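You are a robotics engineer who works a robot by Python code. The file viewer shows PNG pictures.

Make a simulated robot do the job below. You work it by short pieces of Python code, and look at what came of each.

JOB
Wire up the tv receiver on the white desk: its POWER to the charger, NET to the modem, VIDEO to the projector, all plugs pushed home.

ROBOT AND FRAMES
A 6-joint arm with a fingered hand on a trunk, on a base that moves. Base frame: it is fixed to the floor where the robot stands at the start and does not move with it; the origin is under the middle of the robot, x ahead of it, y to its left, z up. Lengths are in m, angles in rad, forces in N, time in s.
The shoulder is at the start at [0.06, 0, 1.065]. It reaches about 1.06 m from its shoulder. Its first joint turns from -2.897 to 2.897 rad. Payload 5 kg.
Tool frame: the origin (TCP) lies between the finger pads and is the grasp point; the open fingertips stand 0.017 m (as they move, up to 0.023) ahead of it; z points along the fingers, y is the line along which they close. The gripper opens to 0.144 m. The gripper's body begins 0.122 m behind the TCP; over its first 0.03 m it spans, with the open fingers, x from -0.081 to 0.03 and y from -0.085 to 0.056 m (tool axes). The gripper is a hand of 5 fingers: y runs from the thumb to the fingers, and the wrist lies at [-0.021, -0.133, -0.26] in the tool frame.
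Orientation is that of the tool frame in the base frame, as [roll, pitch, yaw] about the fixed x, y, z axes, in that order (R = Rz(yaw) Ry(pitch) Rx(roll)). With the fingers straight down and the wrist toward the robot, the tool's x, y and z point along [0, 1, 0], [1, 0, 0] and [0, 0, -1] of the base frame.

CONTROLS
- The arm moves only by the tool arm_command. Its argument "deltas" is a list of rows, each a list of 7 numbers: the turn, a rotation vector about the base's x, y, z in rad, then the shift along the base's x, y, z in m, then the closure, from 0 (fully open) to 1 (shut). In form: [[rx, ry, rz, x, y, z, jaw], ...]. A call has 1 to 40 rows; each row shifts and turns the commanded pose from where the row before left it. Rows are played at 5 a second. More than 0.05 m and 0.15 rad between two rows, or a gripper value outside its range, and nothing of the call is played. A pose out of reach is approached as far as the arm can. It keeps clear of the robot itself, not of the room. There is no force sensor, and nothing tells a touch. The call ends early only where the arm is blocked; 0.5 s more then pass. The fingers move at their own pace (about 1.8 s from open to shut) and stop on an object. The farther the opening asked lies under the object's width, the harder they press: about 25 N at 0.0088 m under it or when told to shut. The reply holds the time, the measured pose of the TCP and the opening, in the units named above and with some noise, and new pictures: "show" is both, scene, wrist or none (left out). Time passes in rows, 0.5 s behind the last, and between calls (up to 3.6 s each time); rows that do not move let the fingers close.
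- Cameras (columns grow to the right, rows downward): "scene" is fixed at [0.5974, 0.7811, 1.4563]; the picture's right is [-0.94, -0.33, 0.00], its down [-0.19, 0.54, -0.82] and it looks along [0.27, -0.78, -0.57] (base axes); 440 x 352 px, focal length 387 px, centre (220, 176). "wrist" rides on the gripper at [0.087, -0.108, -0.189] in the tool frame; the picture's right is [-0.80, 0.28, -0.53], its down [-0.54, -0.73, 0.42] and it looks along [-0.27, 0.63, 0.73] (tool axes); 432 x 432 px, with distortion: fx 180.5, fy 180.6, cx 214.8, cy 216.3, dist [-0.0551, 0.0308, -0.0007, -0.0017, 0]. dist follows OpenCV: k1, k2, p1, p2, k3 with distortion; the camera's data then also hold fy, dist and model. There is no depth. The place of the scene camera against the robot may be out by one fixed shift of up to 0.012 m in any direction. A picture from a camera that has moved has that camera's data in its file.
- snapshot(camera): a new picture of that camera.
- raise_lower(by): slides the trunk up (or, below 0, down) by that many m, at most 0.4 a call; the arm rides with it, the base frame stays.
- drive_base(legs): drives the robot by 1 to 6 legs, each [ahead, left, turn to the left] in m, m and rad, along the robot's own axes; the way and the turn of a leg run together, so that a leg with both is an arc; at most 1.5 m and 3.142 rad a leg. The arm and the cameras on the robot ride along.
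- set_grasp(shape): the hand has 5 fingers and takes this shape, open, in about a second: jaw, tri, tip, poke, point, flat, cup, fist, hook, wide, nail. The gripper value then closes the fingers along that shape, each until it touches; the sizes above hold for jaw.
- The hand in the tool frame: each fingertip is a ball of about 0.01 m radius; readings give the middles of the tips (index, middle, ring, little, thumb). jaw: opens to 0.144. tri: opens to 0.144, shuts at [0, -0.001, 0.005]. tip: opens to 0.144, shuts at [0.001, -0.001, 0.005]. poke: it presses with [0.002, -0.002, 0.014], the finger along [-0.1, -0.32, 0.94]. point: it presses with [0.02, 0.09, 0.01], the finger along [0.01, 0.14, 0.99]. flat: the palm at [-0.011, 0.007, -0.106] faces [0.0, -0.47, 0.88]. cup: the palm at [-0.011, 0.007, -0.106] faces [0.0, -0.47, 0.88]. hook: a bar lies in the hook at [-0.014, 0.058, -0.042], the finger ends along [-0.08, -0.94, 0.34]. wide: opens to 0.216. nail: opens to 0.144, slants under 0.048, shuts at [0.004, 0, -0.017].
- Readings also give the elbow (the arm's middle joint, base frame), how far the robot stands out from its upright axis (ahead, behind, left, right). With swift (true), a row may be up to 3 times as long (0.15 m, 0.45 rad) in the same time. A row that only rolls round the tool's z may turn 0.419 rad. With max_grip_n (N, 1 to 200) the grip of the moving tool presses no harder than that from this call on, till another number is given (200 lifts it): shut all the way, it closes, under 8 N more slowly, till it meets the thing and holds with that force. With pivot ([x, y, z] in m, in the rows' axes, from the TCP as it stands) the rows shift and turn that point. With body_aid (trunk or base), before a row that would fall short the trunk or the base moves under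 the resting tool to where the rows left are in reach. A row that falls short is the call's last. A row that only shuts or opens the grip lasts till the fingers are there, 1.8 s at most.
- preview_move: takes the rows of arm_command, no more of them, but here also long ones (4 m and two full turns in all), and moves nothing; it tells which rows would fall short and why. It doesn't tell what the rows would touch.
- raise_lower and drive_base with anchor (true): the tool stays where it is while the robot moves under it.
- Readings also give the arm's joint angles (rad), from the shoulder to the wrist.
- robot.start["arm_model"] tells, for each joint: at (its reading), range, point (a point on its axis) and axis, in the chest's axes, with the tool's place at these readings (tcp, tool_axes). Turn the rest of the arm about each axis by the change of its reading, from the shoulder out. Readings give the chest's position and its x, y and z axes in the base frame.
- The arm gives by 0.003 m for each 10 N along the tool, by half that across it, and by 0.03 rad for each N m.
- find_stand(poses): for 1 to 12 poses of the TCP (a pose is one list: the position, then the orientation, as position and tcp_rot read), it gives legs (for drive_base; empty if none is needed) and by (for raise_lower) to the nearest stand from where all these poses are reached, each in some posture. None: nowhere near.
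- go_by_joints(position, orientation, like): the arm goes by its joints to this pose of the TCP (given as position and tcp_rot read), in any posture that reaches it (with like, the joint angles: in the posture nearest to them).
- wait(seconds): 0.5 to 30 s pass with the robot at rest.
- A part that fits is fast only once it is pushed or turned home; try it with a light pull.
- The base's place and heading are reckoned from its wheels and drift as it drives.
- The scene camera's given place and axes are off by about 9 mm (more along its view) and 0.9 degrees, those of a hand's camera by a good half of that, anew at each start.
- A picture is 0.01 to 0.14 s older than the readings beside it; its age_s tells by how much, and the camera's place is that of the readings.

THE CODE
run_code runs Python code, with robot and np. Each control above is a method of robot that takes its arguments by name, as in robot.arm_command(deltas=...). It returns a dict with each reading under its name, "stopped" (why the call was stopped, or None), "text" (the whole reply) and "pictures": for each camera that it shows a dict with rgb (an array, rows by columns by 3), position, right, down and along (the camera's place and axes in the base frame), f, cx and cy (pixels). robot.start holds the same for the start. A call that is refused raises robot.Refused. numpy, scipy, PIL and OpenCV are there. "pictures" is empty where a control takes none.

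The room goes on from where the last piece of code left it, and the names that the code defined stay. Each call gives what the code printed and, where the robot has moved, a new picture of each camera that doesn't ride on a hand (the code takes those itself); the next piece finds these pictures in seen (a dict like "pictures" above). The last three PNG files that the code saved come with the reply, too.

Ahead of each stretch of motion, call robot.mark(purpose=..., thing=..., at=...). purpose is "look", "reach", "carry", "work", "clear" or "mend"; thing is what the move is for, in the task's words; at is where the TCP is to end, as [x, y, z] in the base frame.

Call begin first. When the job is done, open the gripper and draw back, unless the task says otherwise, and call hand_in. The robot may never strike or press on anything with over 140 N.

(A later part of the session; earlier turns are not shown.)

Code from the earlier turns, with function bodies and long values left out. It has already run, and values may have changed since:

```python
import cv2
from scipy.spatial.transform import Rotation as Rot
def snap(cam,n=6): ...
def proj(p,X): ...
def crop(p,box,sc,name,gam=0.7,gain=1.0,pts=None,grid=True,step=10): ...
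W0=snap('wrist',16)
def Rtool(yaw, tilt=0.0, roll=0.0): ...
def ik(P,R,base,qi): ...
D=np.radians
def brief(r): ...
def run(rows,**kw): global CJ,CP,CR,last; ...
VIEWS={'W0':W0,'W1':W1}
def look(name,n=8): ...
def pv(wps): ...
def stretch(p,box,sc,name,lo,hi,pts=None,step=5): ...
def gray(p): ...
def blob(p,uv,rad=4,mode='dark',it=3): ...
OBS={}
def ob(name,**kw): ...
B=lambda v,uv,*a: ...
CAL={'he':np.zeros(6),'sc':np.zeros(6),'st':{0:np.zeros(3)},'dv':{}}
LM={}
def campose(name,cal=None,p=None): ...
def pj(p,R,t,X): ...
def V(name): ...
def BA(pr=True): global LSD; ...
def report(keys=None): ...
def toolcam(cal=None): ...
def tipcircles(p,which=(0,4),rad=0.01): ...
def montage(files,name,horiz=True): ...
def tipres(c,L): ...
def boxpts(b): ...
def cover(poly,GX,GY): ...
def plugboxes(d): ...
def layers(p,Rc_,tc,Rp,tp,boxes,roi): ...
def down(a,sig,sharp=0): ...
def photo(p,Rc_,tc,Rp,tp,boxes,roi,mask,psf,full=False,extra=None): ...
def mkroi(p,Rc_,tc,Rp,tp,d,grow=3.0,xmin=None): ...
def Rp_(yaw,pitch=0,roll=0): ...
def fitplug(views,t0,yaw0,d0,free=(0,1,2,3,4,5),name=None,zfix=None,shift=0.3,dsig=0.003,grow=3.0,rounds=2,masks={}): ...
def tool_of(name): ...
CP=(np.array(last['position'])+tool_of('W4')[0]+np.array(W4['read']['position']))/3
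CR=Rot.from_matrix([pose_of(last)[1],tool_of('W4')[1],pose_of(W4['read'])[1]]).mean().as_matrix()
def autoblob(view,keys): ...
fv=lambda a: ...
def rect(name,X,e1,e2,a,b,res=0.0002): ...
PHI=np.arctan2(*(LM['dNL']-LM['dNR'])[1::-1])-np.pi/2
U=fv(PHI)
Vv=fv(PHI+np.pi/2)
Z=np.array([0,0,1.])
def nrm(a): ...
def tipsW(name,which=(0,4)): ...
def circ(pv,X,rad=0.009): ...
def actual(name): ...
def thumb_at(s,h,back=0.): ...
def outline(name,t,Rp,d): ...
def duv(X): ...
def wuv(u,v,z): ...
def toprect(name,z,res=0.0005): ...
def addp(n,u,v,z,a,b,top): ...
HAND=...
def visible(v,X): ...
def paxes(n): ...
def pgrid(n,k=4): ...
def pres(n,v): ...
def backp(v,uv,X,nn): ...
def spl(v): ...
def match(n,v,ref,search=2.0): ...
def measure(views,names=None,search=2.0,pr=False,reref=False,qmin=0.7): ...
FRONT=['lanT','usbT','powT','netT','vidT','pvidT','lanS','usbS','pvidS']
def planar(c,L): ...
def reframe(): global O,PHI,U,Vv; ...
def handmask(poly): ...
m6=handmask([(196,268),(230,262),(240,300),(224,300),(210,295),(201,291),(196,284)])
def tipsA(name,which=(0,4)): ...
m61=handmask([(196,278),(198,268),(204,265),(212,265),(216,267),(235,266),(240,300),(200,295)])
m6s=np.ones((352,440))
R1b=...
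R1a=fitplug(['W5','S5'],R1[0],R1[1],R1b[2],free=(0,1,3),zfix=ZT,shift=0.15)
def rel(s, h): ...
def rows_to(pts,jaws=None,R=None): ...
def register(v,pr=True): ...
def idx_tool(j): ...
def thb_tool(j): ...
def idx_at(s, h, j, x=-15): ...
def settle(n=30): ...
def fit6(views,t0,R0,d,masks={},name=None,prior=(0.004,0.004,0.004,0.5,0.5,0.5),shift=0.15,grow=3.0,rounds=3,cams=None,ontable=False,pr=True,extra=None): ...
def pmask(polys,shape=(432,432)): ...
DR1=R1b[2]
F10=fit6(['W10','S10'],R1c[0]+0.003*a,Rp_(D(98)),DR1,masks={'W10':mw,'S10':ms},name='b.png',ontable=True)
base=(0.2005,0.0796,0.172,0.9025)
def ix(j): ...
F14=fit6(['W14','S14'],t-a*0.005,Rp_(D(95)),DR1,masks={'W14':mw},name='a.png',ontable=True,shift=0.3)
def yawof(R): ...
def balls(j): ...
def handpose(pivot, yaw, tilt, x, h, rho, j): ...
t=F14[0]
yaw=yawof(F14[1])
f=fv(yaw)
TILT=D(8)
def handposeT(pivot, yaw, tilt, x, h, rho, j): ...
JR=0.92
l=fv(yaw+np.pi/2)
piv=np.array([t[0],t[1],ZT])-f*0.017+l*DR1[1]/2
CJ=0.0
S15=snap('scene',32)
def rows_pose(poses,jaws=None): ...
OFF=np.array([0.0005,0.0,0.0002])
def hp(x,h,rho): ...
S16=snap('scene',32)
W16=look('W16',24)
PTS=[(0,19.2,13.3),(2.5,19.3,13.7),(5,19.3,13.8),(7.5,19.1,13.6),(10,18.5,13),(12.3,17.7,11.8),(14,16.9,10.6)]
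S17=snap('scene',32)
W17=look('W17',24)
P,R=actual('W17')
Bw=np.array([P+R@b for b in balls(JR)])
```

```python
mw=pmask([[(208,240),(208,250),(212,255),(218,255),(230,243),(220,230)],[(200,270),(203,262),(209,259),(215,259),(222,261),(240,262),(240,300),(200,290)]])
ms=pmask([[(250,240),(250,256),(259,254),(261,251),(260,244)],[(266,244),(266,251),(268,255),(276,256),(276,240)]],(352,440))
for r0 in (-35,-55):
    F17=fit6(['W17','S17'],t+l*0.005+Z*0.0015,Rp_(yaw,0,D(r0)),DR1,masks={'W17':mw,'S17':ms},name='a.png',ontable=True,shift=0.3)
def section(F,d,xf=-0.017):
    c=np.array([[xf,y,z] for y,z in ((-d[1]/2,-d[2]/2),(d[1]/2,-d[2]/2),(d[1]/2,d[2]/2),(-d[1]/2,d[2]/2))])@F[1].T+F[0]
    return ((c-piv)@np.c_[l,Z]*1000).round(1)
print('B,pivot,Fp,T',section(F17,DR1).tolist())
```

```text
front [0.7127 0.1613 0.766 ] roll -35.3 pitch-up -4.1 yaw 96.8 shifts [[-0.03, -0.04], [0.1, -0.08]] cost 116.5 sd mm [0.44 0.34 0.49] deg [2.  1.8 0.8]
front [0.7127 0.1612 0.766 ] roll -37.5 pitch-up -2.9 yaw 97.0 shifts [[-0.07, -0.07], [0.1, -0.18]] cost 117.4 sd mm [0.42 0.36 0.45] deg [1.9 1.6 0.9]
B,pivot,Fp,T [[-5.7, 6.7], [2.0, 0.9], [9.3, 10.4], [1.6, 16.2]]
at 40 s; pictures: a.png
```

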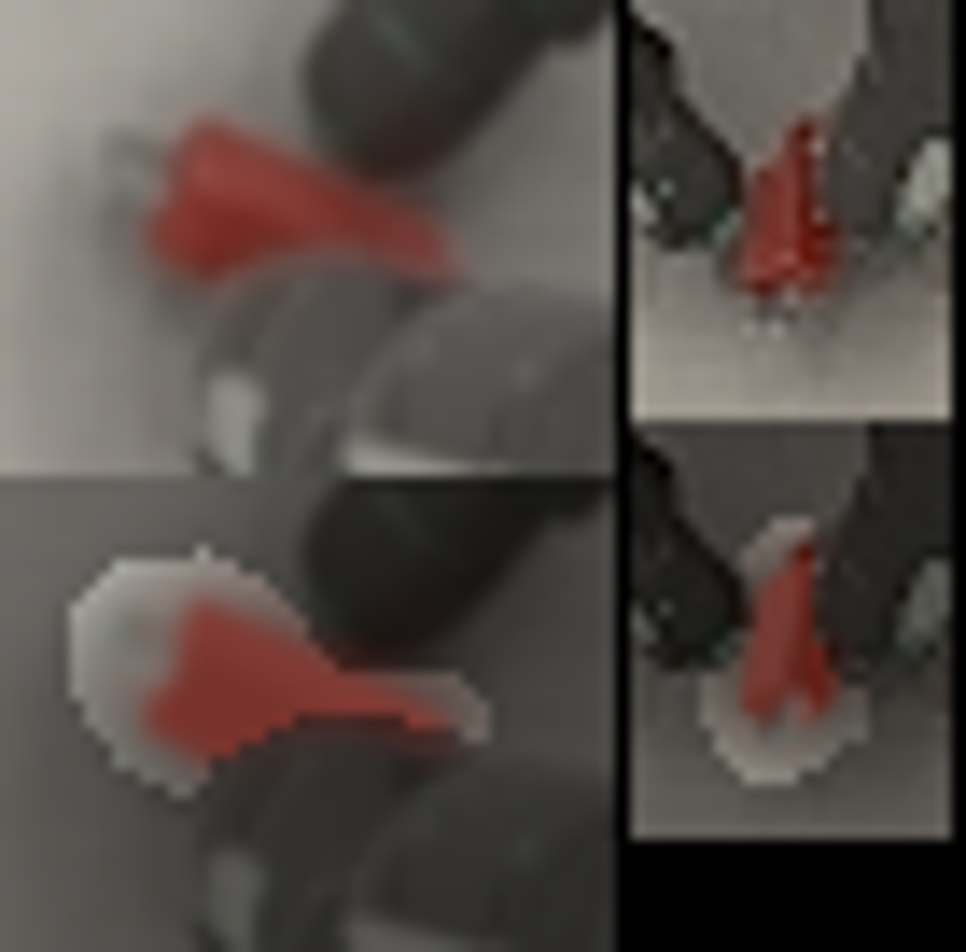

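```python
PTS=[(14.3,15.6,8.4),(15.4,14.3,5.9),(16.6,13.0,3.4),(17.8,11.8,1.0),(19.2,10.4,-1.7),(19.8,9.8,-2.8)]
robot.mark(purpose='work',thing='POWER lead plug (roll it into the pinch)',at=hp(*PTS[-1])[0].tolist())
r=run(rows_pose([hp(*p) for p in PTS]));settle()
S18=snap('scene',32);W18=look('W18',24);VIEWS['S18']=S18;register('W18')
P,R=actual('W18');print([((P+R@b-piv)@np.c_[l,Z,f]*1000).round(1) for b in balls(JR)])
Bw=np.array([P+R@b for b in balls(JR)])
crop(S18,(248,232,288,264),27,'a.png',gam=0.6,step=2,pts=np.vstack([circ(V('S0'),Bw,0.009)]))
crop(W18,(185,228,245,295),15,'b.png',gam=0.6,step=5)
```

```text
t 42.2 stop None pos [0.7101 0.1448 0.7774] err mm [0.1 1.2 0.6] rot err [-0.0028  0.0024 -0.0044] open 0.0108
  idx [0.0015, 0.0158, 0.0064] thumb [-0.0006, -0.0169, 0.0051] q [0.244, -0.183, 0.0, 2.447, 0.775, 0.363, -1.007] chest [0.2003, 0.0798, 0.9026]
W18 n 8 rms 0.068 dv [ 0.4  0.4 -0.5  0.1 -0.2 -0.1] TCP [0.7094 0.144  0.779 ] vs cmd [-0.6  0.3  2.2] [-0.0015  0.0024 -0.0009]
[array([-8.7, 13.8,  0.9]), array([20.9, 11.8,  0.5])]
at 42 s; pictures: scene, a.png, b.png
```

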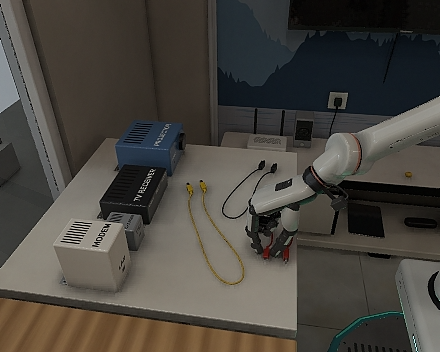

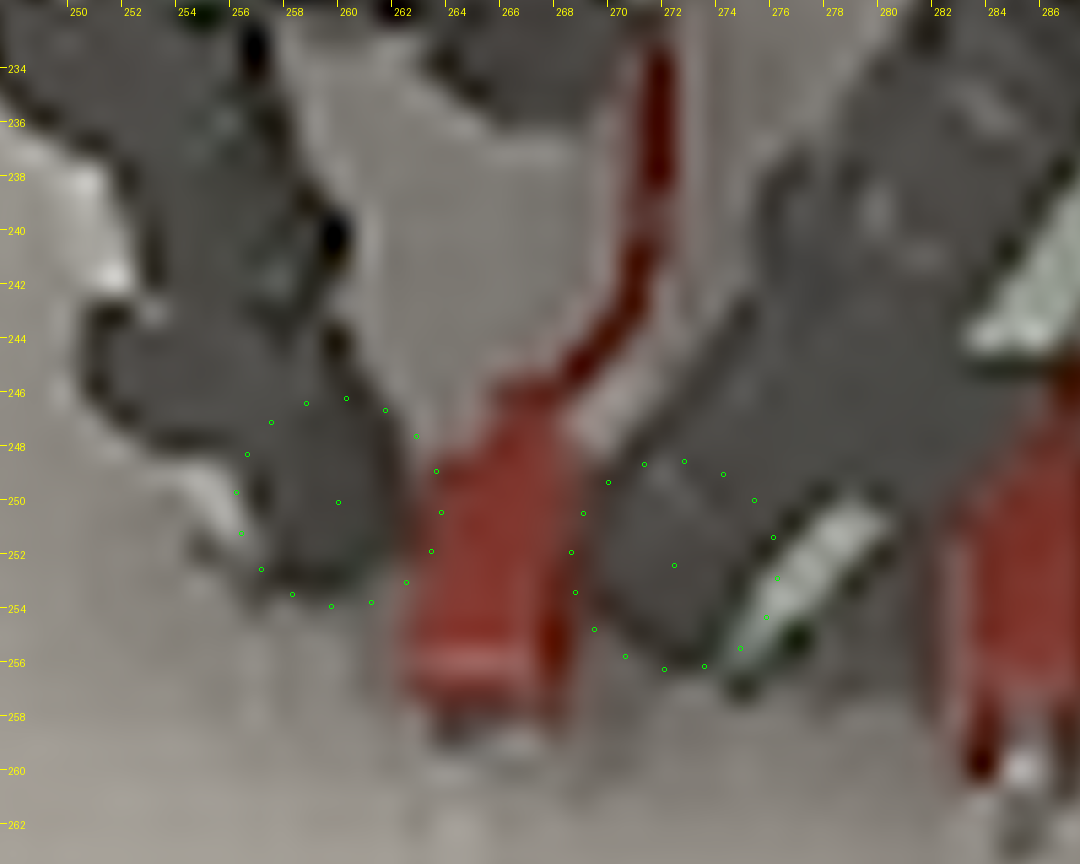

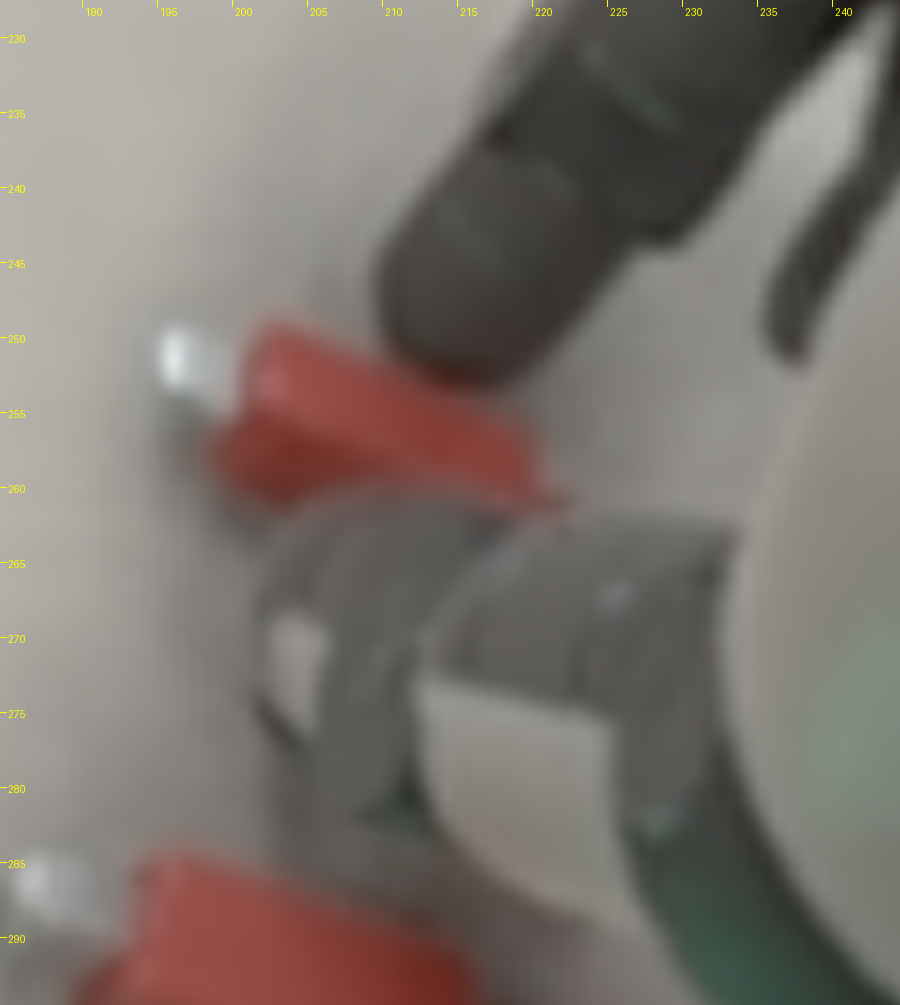

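```python
mw=pmask([[(208,240),(208,250),(212,254),(218,255),(230,243),(220,230)],[(200,270),(203,261),(209,259),(215,259),(222,262),(240,262),(240,300),(200,290)]])
ms=pmask([[(250,240),(250,254),(261,254),(263,251),(262,244)],[(269,247),(269,254),(272,258),(280,258),(280,240),(274,242)]],(352,440))
for r0 in (-55,-75):
    F18=fit6(['W18','S18'],F17[0]+l*0.004,Rp_(yaw,0,D(r0)),DR1,masks={'W18':mw,'S18':ms},name='a.png',ontable=True,shift=0.3)
    print('B,pivot,Fp,T',section(F18,DR1).tolist())
```

```text
front [0.7078 0.1611 0.7675] roll -66.5 pitch-up 5.0 yaw 97.5 shifts [[-0.22, 0.29], [-0.15, -0.1]] cost 184.3 sd mm [0.33 0.28 0.47] deg [1.4 1.1 0.8]
B,pivot,Fp,T [[-0.9, 9.7], [3.0, 0.9], [14.0, 5.7], [10.1, 14.5]]
front [0.7079 0.1607 0.767 ] roll -68.4 pitch-up 4.2 yaw 98.4 shifts [[-0.34, 0.05], [-0.05, 0.03]] cost 186.4 sd mm [0.39 0.28 0.46] deg [1.4 1.  1. ]
B,pivot,Fp,T [[-1.2, 9.7], [2.4, 0.7], [13.5, 5.1], [10.0, 14.1]]
at 42 s; pictures: a.png
```

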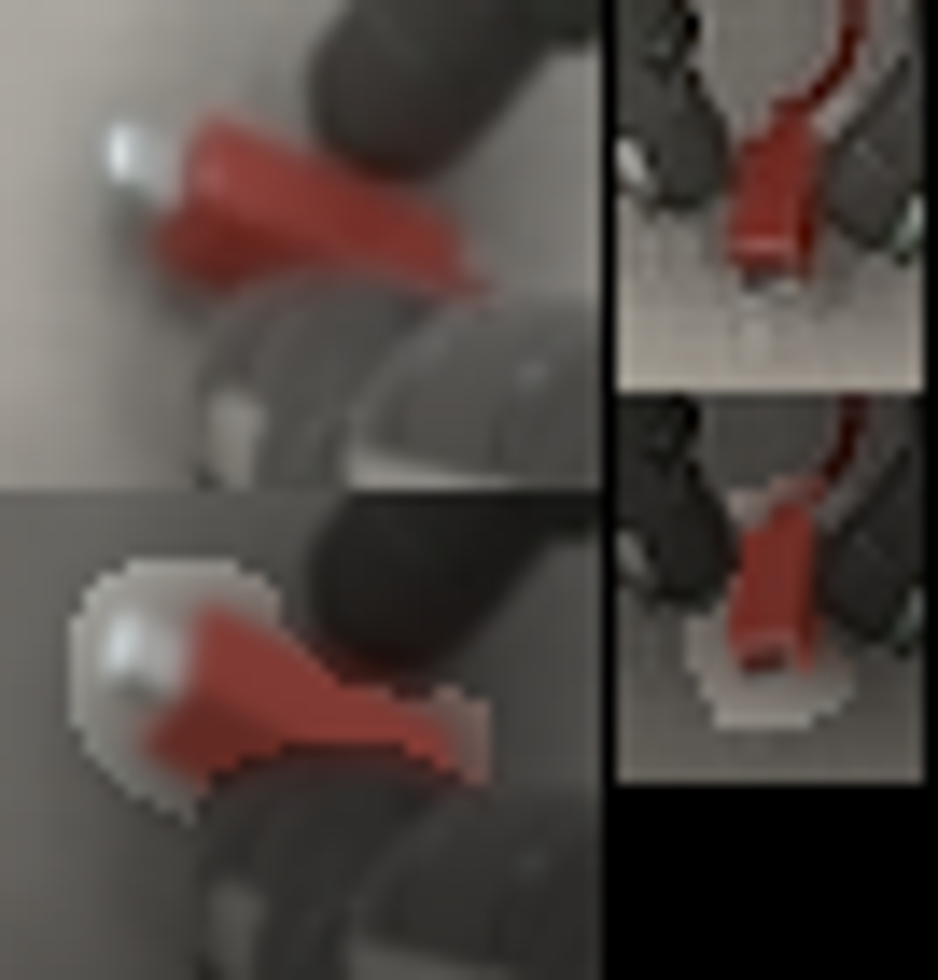

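```python
robot.mark(purpose='work',thing='POWER lead plug (grip)',at=CP.tolist())
r=run([[0,0,0,0,0,0,1.0]],max_grip_n=10);settle()
S19=snap('scene',32);W19=look('W19',24);VIEWS['S19']=S19;register('W19')
P,R=actual('W19');print([((P+R@b-piv)@np.c_[l,Z,f]*1000).round(1) for b in balls(JR)])
F19=fit6(['W19','S19'],F18[0],F18[1],DR1,masks={'W19':mw,'S19':ms},name='c.png',shift=0.3);print('B,pivot,Fp,T',section(F19,DR1).tolist())
crop(S19,(248,232,288,264),27,'a.png',gam=0.6,step=2)
crop(W19,(185,228,245,295),15,'b.png',gam=0.6,step=5)
```

```text
t 43.1 stop None pos [0.7099 0.1444 0.7772] err mm [-0.1  0.8  0.4] rot err [ 0.      0.0038 -0.0022] open 0.0105
  idx [0.0021, 0.0139, 0.0056] thumb [0.0013, -0.0158, 0.0039] q [0.244, -0.183, 0.0, 2.447, 0.771, 0.365, -1.004] chest [0.2003, 0.0797, 0.9025]
W19 n 8 rms 0.062 dv [ 0.3  0.4 -0.6  0.3 -0.  -0.2] TCP [0.7094 0.1436 0.7787] vs cmd [-0.6 -0.   1.9] [-0.0017  0.004  -0.0017]
[array([-8.7, 13.5,  0.5]), array([20.9, 11.6,  0.1])]
front [0.7087 0.1597 0.7647] roll -60.2 pitch-up 4.7 yaw 87.0 shifts [[-0.59, -0.09], [0.18, -0.45]] cost 181.3 sd mm [0.34 0.76 0.87] deg [1.1 1.3 1.1]
B,pivot,Fp,T [[1.4, 6.2], [6.0, -2.2], [16.3, 3.8], [11.7, 12.1]]
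at 43 s; pictures: scene, c.png, a.png, b.png
```

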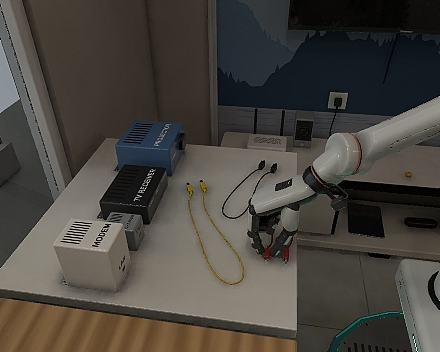

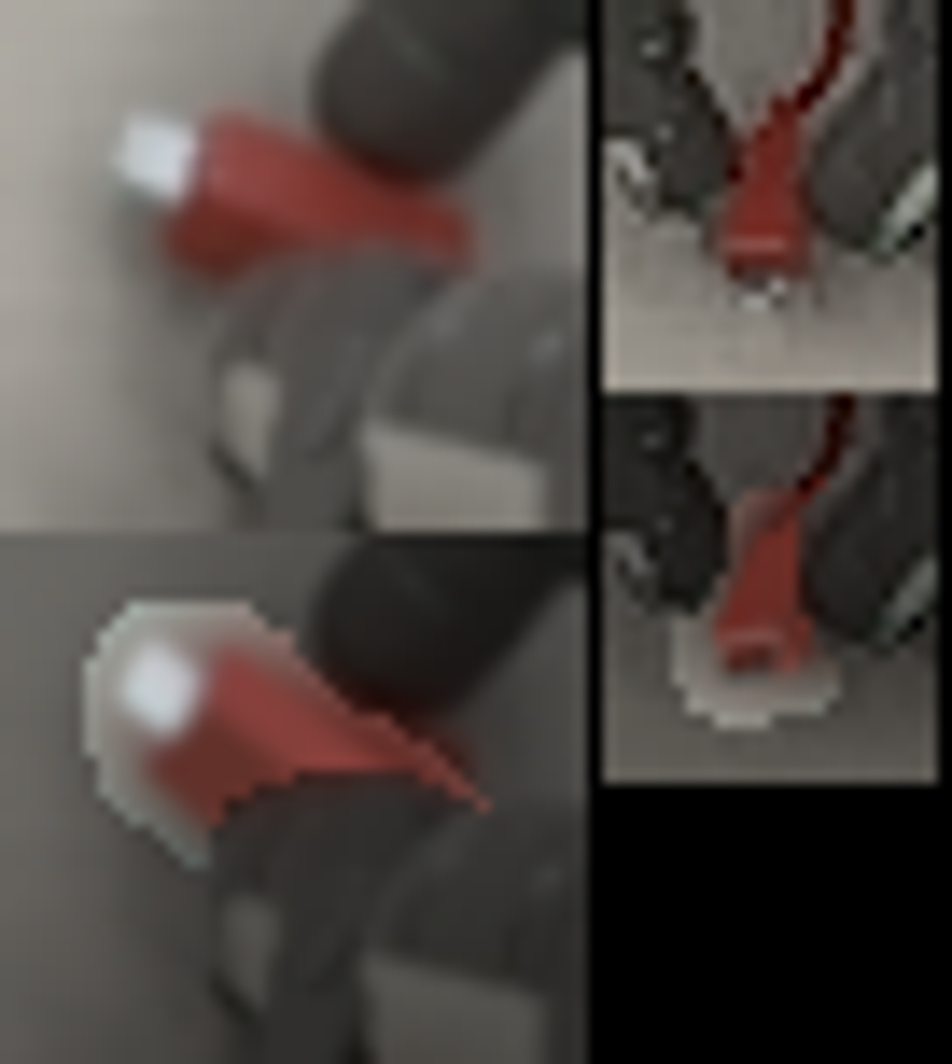

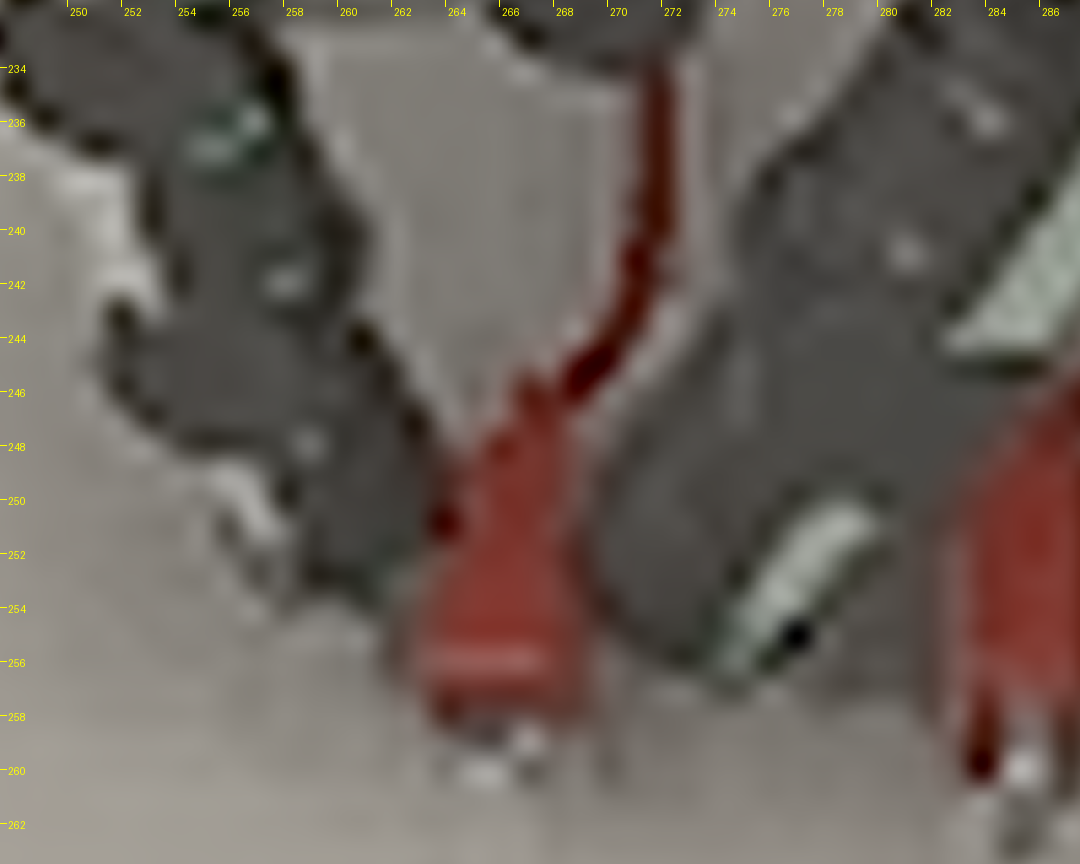

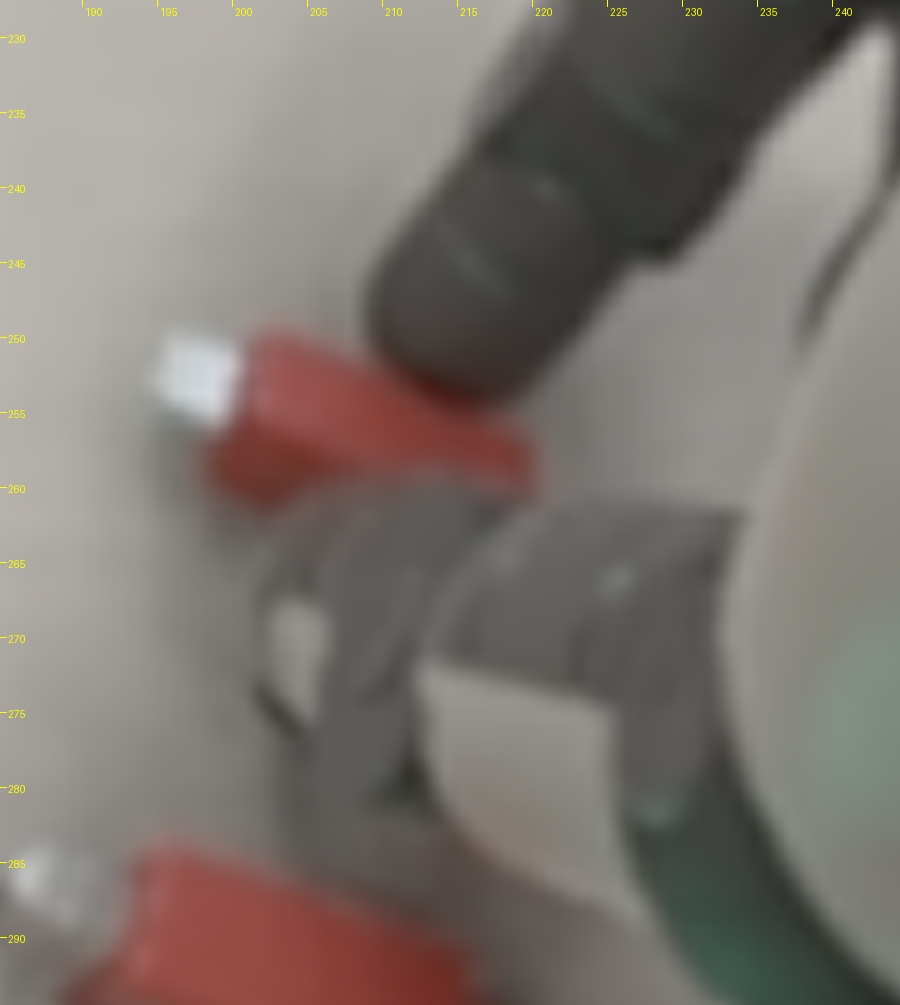

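```python
print(W19['rgb'][245,215],W19['rgb'][265,205],W19['rgb'][256,208],W19['rgb'][262,197],W19['rgb'][250,205],S19['rgb'][250,260],S19['rgb'][252,272],S19['rgb'][254,266],S19['rgb'][258,260])
mw=pmask([[(208,240),(208,250),(212,255),(218,256),(231,243),(220,230)],[(200,268),(203,260),(209,258),(215,258),(222,260),(240,260),(240,300),(200,290)]])
ms=pmask([[(250,240),(250,255),(262,255),(264,251),(264,244)],[(269,246),(269,254),(272,258),(280,258),(280,240),(274,242)]],(352,440))
def yawprior(y0,sd): return lambda t,R:[(np.arctan2(R[1,0],R[0,0])-y0)/sd]
for r0 in (-65,-80):
    F19=fit6(['W19','S19'],F18[0],Rp_(yaw,0,D(r0)),DR1,masks={'W19':mw,'S19':ms},name='a.png',shift=0.3,ontable=True,extra=yawprior(yaw,0.01));print('B,pivot,Fp,T',section(F19,DR1).tolist())
Bw=np.array([P+R@b for b in balls(JR)])+np.array([R[:,1]*-0.0022,R[:,1]*0.0008])
crop(S19,(254,240,280,264),40,'b.png',gam=0.6,step=2,pts=np.vstack([outline('S0',F19[0],F19[1],DR1),circ(V('S0'),Bw,0.0085)]))
crop(W19,(190,240,225,270),30,'c.png',gam=0.6,step=5,pts=outline('W19',F19[0],F19[1],DR1))
```

```text
[36.791668 36.416668 33.75    ] [46.208332 42.       39.25    ] [97.208336 31.083334 26.875   ] [78.5      73.625    68.791664] [101.166664  69.        64.541664] [28.      26.125   23.59375] [33.78125 31.40625 28.6875 ] [85.3125  20.46875 15.71875] [93.3125  89.      81.53125]
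front [0.708  0.1603 0.7644] roll -76.5 pitch-up -3.1 yaw 96.9 shifts [[-0.02, 0.0], [0.11, -0.25]] cost 160.0 sd mm [0.32 0.31 0.41] deg [1.2 0.7 1. ]
B,pivot,Fp,T [[-0.3, 10.3], [1.9, 1.0], [13.6, 3.8], [11.3, 13.1]]
front [0.7079 0.1604 0.7644] roll -76.2 pitch-up -3.5 yaw 96.8 shifts [[0.01, 0.02], [0.13, -0.23]] cost 160.0 sd mm [0.34 0.33 0.41] deg [1.3 0.6 1. ]
B,pivot,Fp,T [[-0.3, 10.4], [2.0, 1.1], [13.7, 3.9], [11.4, 13.3]]
at 43 s; pictures: a.png, b.png, c.png
```

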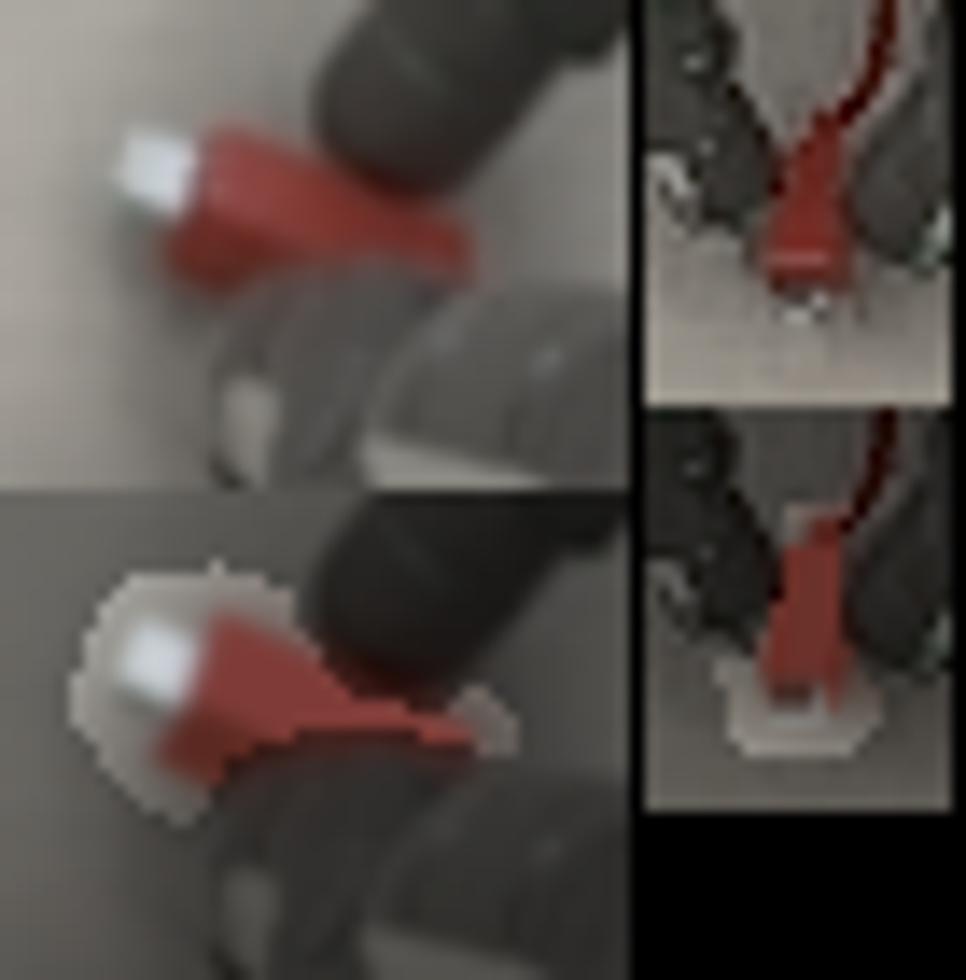

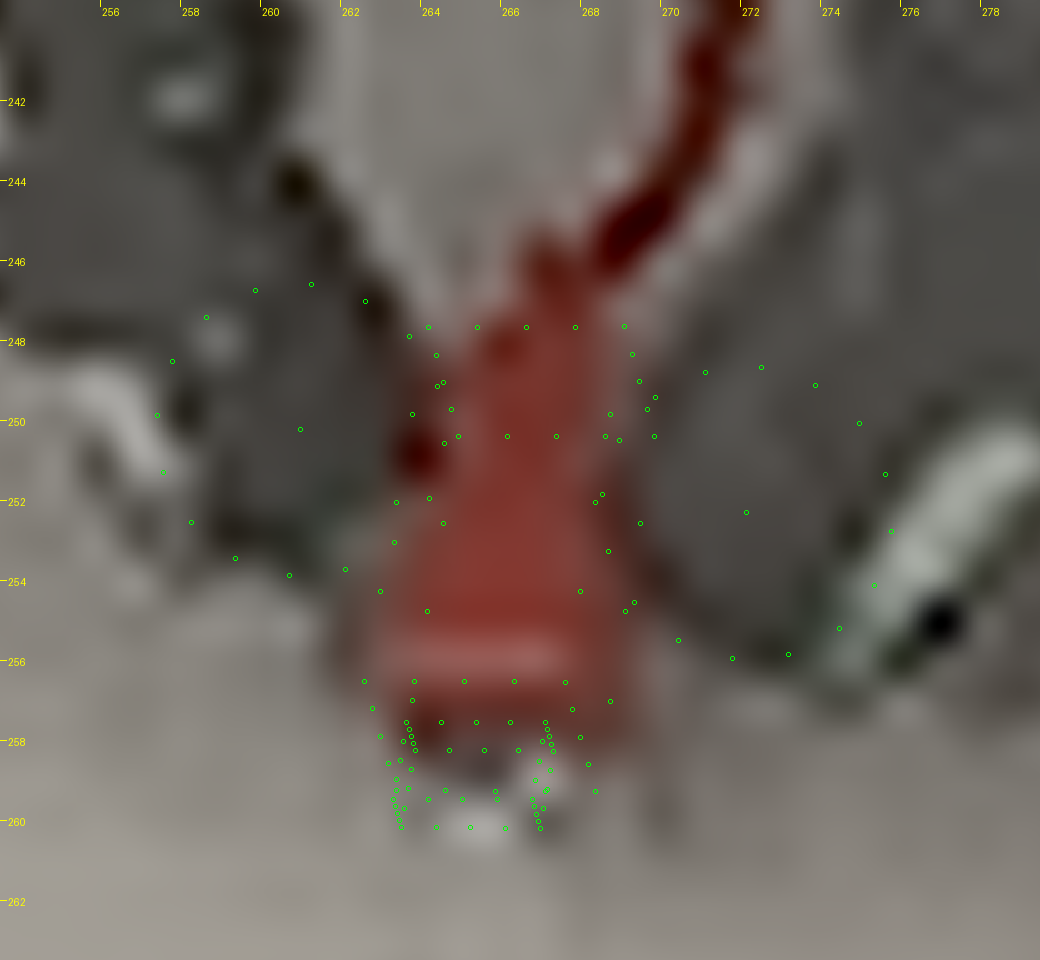

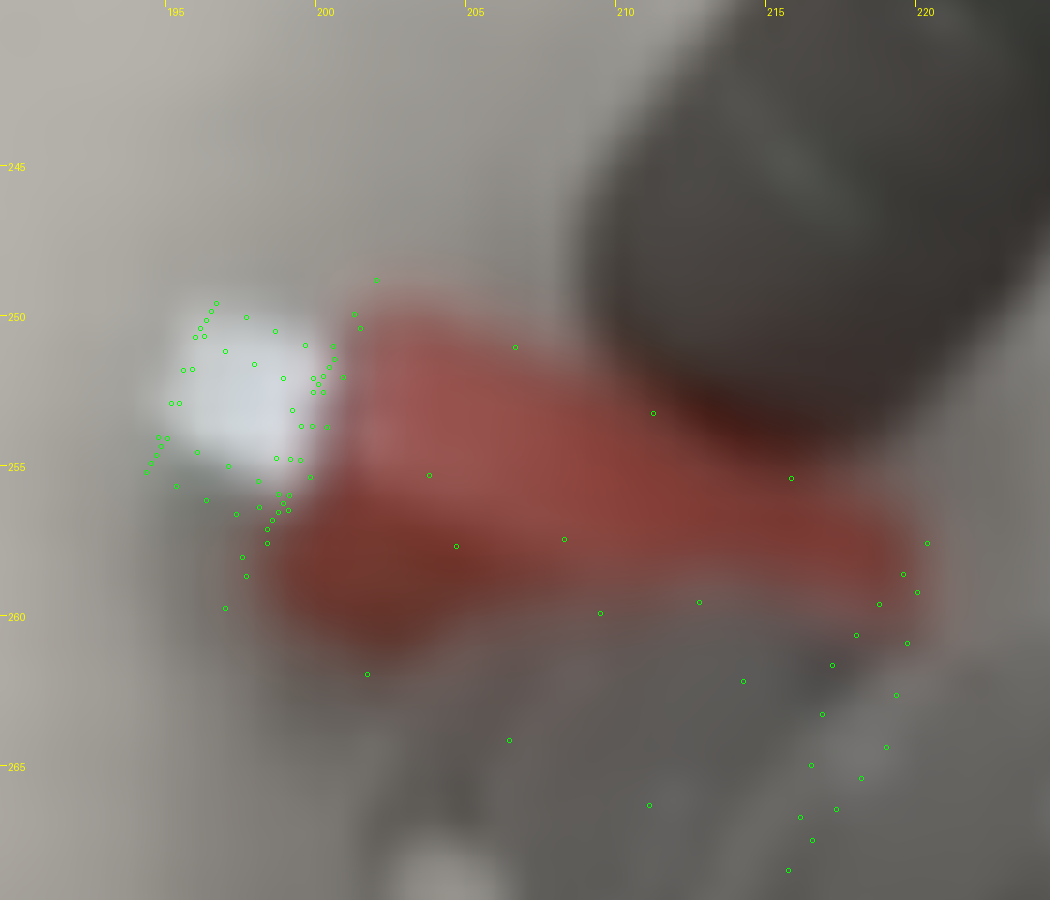

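```python
def intool(name,F):
    P,R=actual(name);return R.T@(F[0]-P),R.T@F[1]
def inworld(name,G):
    P,R=actual(name);return P+R@G[0],R@G[1]
G19=intool('W19',F19)
robot.mark(purpose='carry',thing='POWER lead plug',at=(CP+Z*0.016).tolist())
r=run(rows_to([CP+Z*0.003,CP+Z*0.009,CP+Z*0.016]));settle()
S20=snap('scene',32);W20=look('W20',24);VIEWS['S20']=S20;register('W20')
Fp=inworld('W20',G19)
crop(S20,(254,234,280,262),36,'b.png',gam=0.6,step=2,pts=outline('S0',*Fp,DR1))
crop(W20,(190,240,225,270),30,'c.png',gam=0.6,step=5,pts=outline('W20',*Fp,DR1))
```

```text
t 44.0 stop None pos [0.7108 0.1439 0.7916] err mm [ 0.8  0.3 -1.2] rot err [-0.0017  0.0015 -0.0025] open 0.0104
  idx [0.0006, 0.0139, 0.0053] thumb [0.0007, -0.0146, 0.0039] q [0.241, -0.213, 0.0, 2.433, 0.672, 0.396, -0.915] chest [0.2005, 0.0797, 0.9025]
W20 n 6 rms 0.035 dv [ 0.2  0.  -0.5  0.4  0.2 -0.1] TCP [0.7094 0.1451 0.7929] vs cmd [-0.6  1.5  0.1] [-0.0024  0.0004 -0.0019]
at 44 s; pictures: scene, b.png, c.png
```

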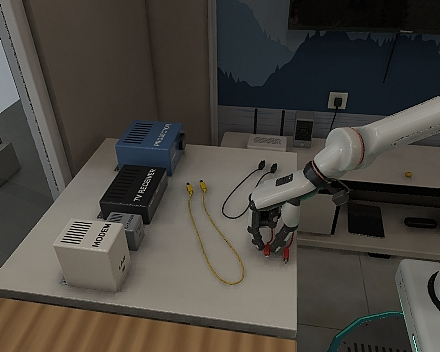

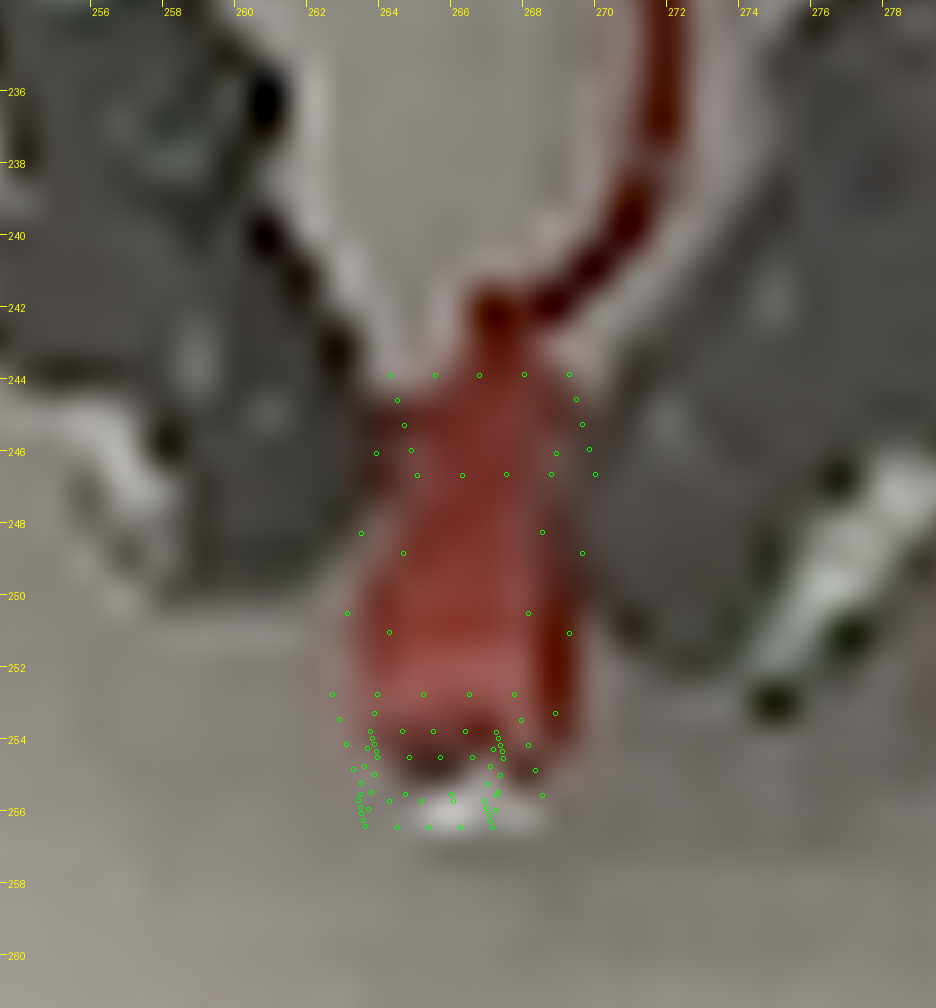

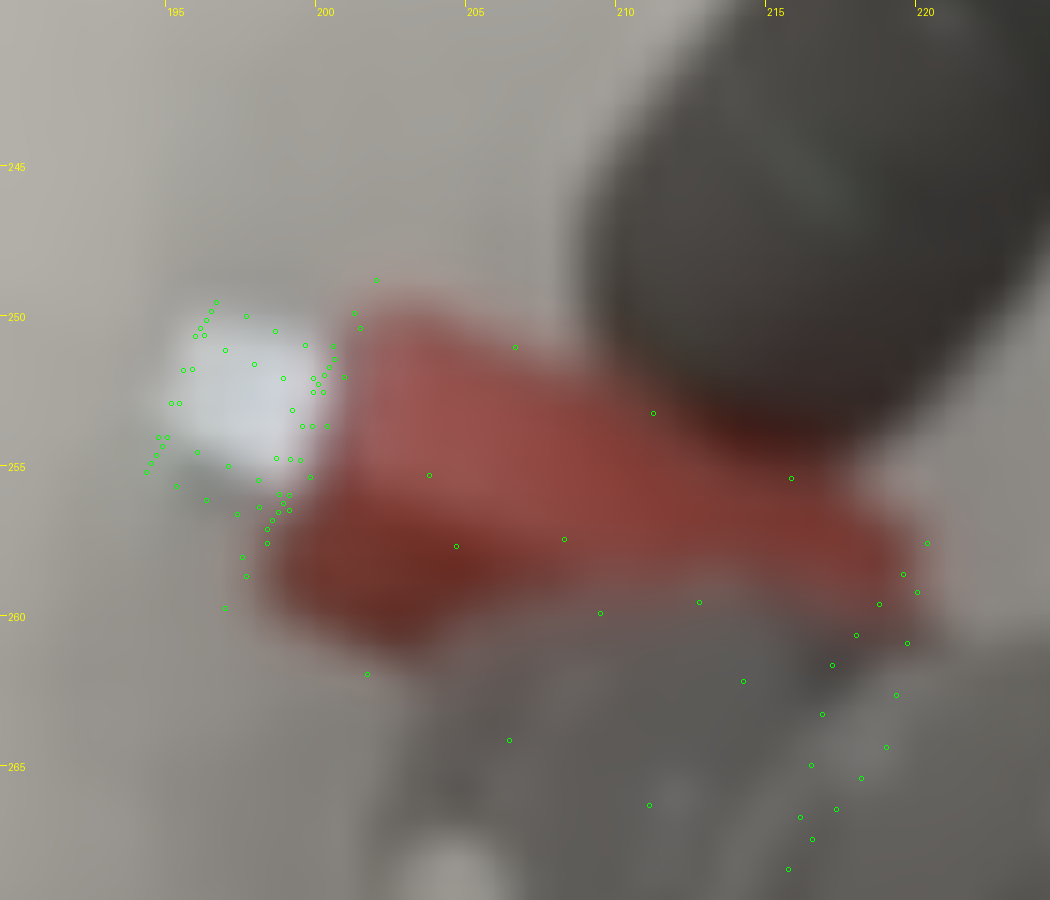

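```python
def sockguess(n,v,view,uv):
    X=onplane(view,uv);print(n,duv(X).round(4));return X
def onplane(view,uv,u=0.378): return backp(view,np.array(uv,float),wuv(u,0.4,0.8),U)[0]
for n,vw,uv in (('pow','W6',(290.7,148.6)),('pow','W5',(266.6,155.6)),('net','W6',(315.7,156.2)),('vid','W6',(341,163.8))): print(n,duv(onplane(vw,uv)).round(4))
print({k:duv(LM[k]).round(4).tolist() for k in FRONT})
def toolfor(G,tipW,Rpl,tiplen):
    R=Rpl@G[1].T;return tipW-R@(G[0]+G[1]@np.array([tiplen,0,0])),R
SP=wuv(0.378,0.389,LM['usbS'][2])
RPL=Rp_(PHI,0,D(-90))
def simview(P,R,X):
    Rt_,tt=toolcam();Rc_=R@Rt_;tc=P+R@tt;uv=pj(W0,Rc_,tc,np.array([X,X+0.001*Vv,X+0.001*Z]))
    return uv[0].round(0),np.linalg.svd(uv[1:]-uv[0])[1].round(2),cv2.pointPolygonTest(HAND,tuple(map(float,uv[0])),True).__round__(0),duv(tc).round(3)
for du,dv_,dz,yw in ((0.17,0.04,0.02,55),(0.13,0.02,0.015,45),(0.10,0.01,0.01,35),(0.07,0.0,0.005,25),(0.04,0,0,10.4),(0.01,0,0,10.4),(-0.006,0,0,10.4)):
    P,R=toolfor(G19,SP-U*du+Vv*dv_+Z*dz,Rp_(D(yw),0,D(-90)),0.006)
    print(du,yw,P.round(3),simview(P,R,SP),ik(P,R,base,[0,0.8,0,1.3,-1.1,1.3,1.6])[0].round(2))
print(np.degrees(Rot.from_matrix(Rtool(PHI).T@R).as_rotvec()),G19[0])
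```

```text
pow [0.378  0.3891 0.7924]
pow [0.378  0.3891 0.7926]
net [0.378  0.3313 0.7924]
vid [0.378  0.2736 0.7927]
{'lanT': [0.3781, 0.596, 0.8138], 'usbT': [0.378, 0.486, 0.8139], 'powT': [0.378, 0.3899, 0.814], 'netT': [0.378, 0.3322, 0.8138], 'vidT': [0.378, 0.2749, 0.814], 'pvidT': [0.378, 0.163, 0.8139], 'lanS': [0.378, 0.5959, 0.7936], 'usbS': [0.3779, 0.486, 0.7936], 'pvidS': [0.378, 0.163, 0.7936]}
0.17 55 [0.837 0.106 0.826] (array([169., 185.]), array([0.51, 0.37]), -63.0, array([0.112, 0.562, 0.989])) [-0.01 -0.01  0.    2.26 -1.65  0.54  1.97]
0.13 45 [0.877 0.097 0.821] (array([155., 196.]), array([0.6 , 0.38]), -68.0, array([0.177, 0.557, 0.984])) [-0.05  0.15  0.    2.09 -1.58  0.74  1.93]
0.1 35 [0.907 0.096 0.816] (array([150., 208.]), array([0.68, 0.34]), -66.0, array([0.233, 0.557, 0.979])) [-0.09  0.28  0.    1.92 -1.52  0.94  1.89]
0.07 25 [0.936 0.096 0.811] (array([153., 224.]), array([0.76, 0.25]), -58.0, array([0.291, 0.552, 0.974])) [-0.11  0.43  0.    1.72 -1.48  1.15  1.83]
0.04 10.4 [0.965 0.107 0.806] (array([167., 239.]), array([0.8 , 0.05]), -40.0, array([0.363, 0.551, 0.969])) [-0.15  0.65  0.    1.39 -1.46  1.49  1.73]
0.01 10.4 [0.994 0.113 0.806] (array([188., 249.]), array([0.79, 0.05]), -18.0, array([0.393, 0.551, 0.969])) [-0.14  0.74  0.    1.24 -1.45  1.52  1.66]
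-0.006 10.4 [1.01  0.116 0.806] (array([200., 254.]), array([0.78, 0.1 ]), -6.0, array([0.409, 0.551, 0.969])) [-0.14  0.79  0.    1.16 -1.45  1.55  1.62]
[-16.3138913   11.31691673  -2.0156732 ] [1.46863318e-02 9.59962550e-05 1.64839956e-02]
at 44 s; pictures: none, as the robot has not moved
```

```python
BA();reframe();report(['red2c','usbS','dNL','dNR'])
DR2=np.array([27.3,10.6,15.3,7.8,4.5,12,8,5])/1000
# large red plug (never moved) in each close view: image position of its middle
def locate(v,F,d,mask=None,name=None):
    G=fit6([v],F[0],F[1],d,masks={} if mask is None else {v:mask},prior=(0.003,0.003,0.0001,0.0001,0.0001,0.02),shift=0.01,pr=False,rounds=2,name=name)
    c=G[0]+G[1]@np.array([-0.01,0,0]);return proj(V(v),c)[0],G[2]
F2=(LM['red2c']+fv(D(101.3))*0.01,Rp_(D(101.3)))
mk=pmask([[(196,268),(230,262),(245,300),(224,299),(212,293),(201,289),(196,284)]])
for v,m in (('W4',None),('W5',None),('W6',m6),('W7',mk),('W9',mk),('W10',mk),('S0',None),('S5',None)):
    uv,c=locate(v,F2,DR2,m);print(v,uv.round(2),(uv-proj(V(v),LM['red2c'])[0]).round(2),round(c))
    if v!='S5': OBS['red2c'][v]=(*uv,0.15 if v[0]=='W' else 0.2)
BA(False);reframe();report(['red2c','usbS']);print(CAL['he'])
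print('desk from red2',LM['red2c'][2]-DR2[2]/2)
m10=pmask([[(208,246),(210,252),(215,255),(221,253),(230,243),(220,230)],[(199,272),(203,262),(210,260),(220,263),(240,262),(240,300),(200,290)]])
s10=pmask([[(250,240),(250,251),(256,251),(257,247),(256,240)],[(263,246),(263,253),(272,256),(272,240),(267,240)]],(352,440))
m14=pmask([[(218,215),(219,226),(224,230),(231,228),(245,215)],[(234,244),(240,236),(250,236),(250,256),(236,256)]])
for vs,F,mm in ((['W5','S5'],(R1a[0],Rp_(R1a[1])),{}),(['W6','S6'],(R1b[0],Rp_(R1b[1])),{'W6':m61,'S6':m6s}),(['W10','S10'],(F10[0],Rp_(yawof(F10[1]))),{'W10':m10,'S10':s10}),(['W14','S14'],(F14[0],Rp_(yawof(F14[1]))),{'W14':m14})):
    G=fit6(vs,F[0]+Z*0.002,F[1],DR1,masks=mm,prior=(0.004,0.004,0.004,0.001,0.001,0.1));print('  desk',round(G[0][2]-0.006,4))
```

```text
cost 46.63739704596456 n 700
he [-1.6  3.   4.2  0.9  3.1  1.8] +- [2.2 1.3 2.9 0.9 1.  1.2]
sc [17.6 -3.4  9.2 -7.4  4.1 -7.3]
st {0: array([-1.5, -2.6,  4.5])}
dv W0 [ 1.   1.1  0.6  0.1  0.4 -0. ]
dv W10 [ 0.7 -0.5 -0.3 -0.5  0.4 -0.3]
dv W11 [ 0.8 -0.2 -2.  -0.7 -0.2  0. ]
dv W14 [-0.  -0.9 -0.6  0.5  0.3 -0.3]
dv W15 [ 1.9  0.7  1.8  0.9  0.7 -0.2]
dv W16 [-0.3  1.   1.1 -0.3  0.  -0.4]
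dv W17 [-1.2  0.7  0.9 -0.3 -0.2  0.1]
dv W18 [ 0.4  0.3 -0.4  0.1 -0.2 -0.1]
dv W19 [ 0.3  0.4 -0.6  0.2 -0.  -0.2]
dv W2 [-0.7 -1.7 -0.6 -0.1 -0.4  0.2]
dv W20 [ 0.2  0.  -0.5  0.4  0.2 -0.1]
dv W3 [-1.6  0.5 -1.  -0.1 -0.3 -0.2]
dv W4 [-0.9  0.1  0.5 -0.1  0.2  0.2]
dv W5 [-1.5  0.7 -0.4 -0.2 -0.3  0.4]
dv W6 [ 0.9 -1.9  1.   1.2  0.   0.3]
dv W7 [ 0.9 -0.2  1.   0.4 -0.4 -0.1]
dv W8 [-0.  -0.1 -0.6 -0.7 -0.4  0.1]
dv W9 [ 0.1  0.4 -0.8 -0.3  0.1  0.4]
red2c [0.6642 0.1404 0.7677] [0.9 0.7 1.7] {'W4': (0.0, -0.1), 'W5': (-0.1, 0.1), 'W6': (0.1, -0.0), 'S0': (0.1, 0.1)}
usbS [1.0104 0.2105 0.7936] [1.5 0.9 1.4] {'W6': (0.0, 0.0), 'S0': (0.1, -0.0), 'W0': (0.0, 0.0), 'W2': (-0.0, 0.0), 'W3': (0.0, 0.0), 'W4': (0.0, -0.0), 'W5': (0.0, -0.0), 'W7': (0.0, 0.0), 'W8': (0.0, 0.0), 'W9': (-0.1, 0.0), 'W10': (-0.1, -0.0), 'W11': (-0.0, -0.0), 'W14': (0.0, 0.0), 'W15': (-0.0, -0.0), 'W16': (0.0, -0.0), 'W17': (-0.0, -0.0), 'W18': (0.0, -0.0), 'W19': (0.0, 0.0), 'W20': (-0.1, -0.0)}
dNL [0.606  0.3182 0.7579] [1.3 1.3 2.3] {'W2': (0.0, 0.4), 'W3': (-0.2, -0.3), 'W4': (-0.2, 0.3), 'S0': (-0.6, -0.3)}
dNR [ 0.7283 -0.3359  0.758 ] [2.3 2.8 2.4] {'W0': (0.7, -1.0), 'W3': (-0.5, -0.2), 'W4': (0.1, 0.9), 'S0': (-0.1, 0.4)}
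W4 [154.3  281.52] [-0.01  0.02] 56
W5 [171.93 287.32] [ 0.08 -0.14] 162
W6 [197.46 296.47] [ 0.07 -0.21] 503
W7 [192.88 313.11] [ 0.14 -0.32] 275
W9 [202.26 295.84] [ 0.08 -0.11] 387
W10 [198.81 308.93] [0.1  0.26] 284
S0 [285.73 255.58] [-0.03  0.01] 138
S5 [285.75 255.57] [-0.02  0.  ] 102
red2c [0.6644 0.1404 0.7677] [0.9 0.6 1.6] {'W4': (0.0, -0.1), 'W5': (-0.0, 0.1), 'W6': (0.0, 0.0), 'S0': (0.0, 0.0), 'W7': (-0.0, 0.1), 'W9': (-0.0, 0.0), 'W10': (0.1, -0.1)}
usbS [1.0103 0.2105 0.7936] [1.5 0.9 1.4] {'W6': (0.0, 0.0), 'S0': (0.1, 0.0), 'W0': (0.0, 0.0), 'W2': (-0.0, 0.0), 'W3': (0.0, 0.0), 'W4': (0.0, -0.0), 'W5': (0.0, -0.0), 'W7': (0.0, 0.0), 'W8': (0.0, 0.0), 'W9': (-0.1, 0.0), 'W10': (-0.1, -0.0), 'W11': (-0.0, -0.0), 'W14': (0.0, 0.0), 'W15': (-0.0, -0.0), 'W16': (0.0, -0.0), 'W17': (-0.0, -0.0), 'W18': (0.0, -0.0), 'W19': (0.0, 0.0), 'W20': (-0.1, -0.0)}
[-0.00175574  0.00297931  0.00410357  0.00089798  0.00302662  0.00181808]
desk from red2 0.7600589621120338
front [0.7013 0.1605 0.7656] roll 0.0 pitch-up -0.0 yaw 101.1 shifts [[-0.07, -0.02], [0.03, -0.09]] cost 221.7 sd mm [0.21 0.21 0.38] deg [0.1 0.1 0.2]
  desk 0.7596
front [0.7028 0.1611 0.7653] roll 0.0 pitch-up -0.0 yaw 100.8 shifts [[-0.01, 0.04], [-0.08, -0.05]] cost 134.0 sd mm [0.19 0.24 0.38] deg [0.1 0.1 0.4]
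  desk 0.7593
front [0.7226 0.1638 0.7654] roll -0.0 pitch-up -0.0 yaw 98.0 shifts [[-0.12, -0.01], [-0.01, -0.13]] cost 167.3 sd mm [0.2  0.26 0.47] deg [0.1 0.1 0.4]
  desk 0.7594
front [0.7184 0.1632 0.7656] roll -0.0 pitch-up -0.0 yaw 98.6 shifts [[0.08, -0.06], [0.05, -0.02]] cost 304.3 sd mm [0.2  0.24 0.39] deg [0.1 0.1 0.2]
  desk 0.7596
at 44 s; pictures: none, as the robot has not moved
```

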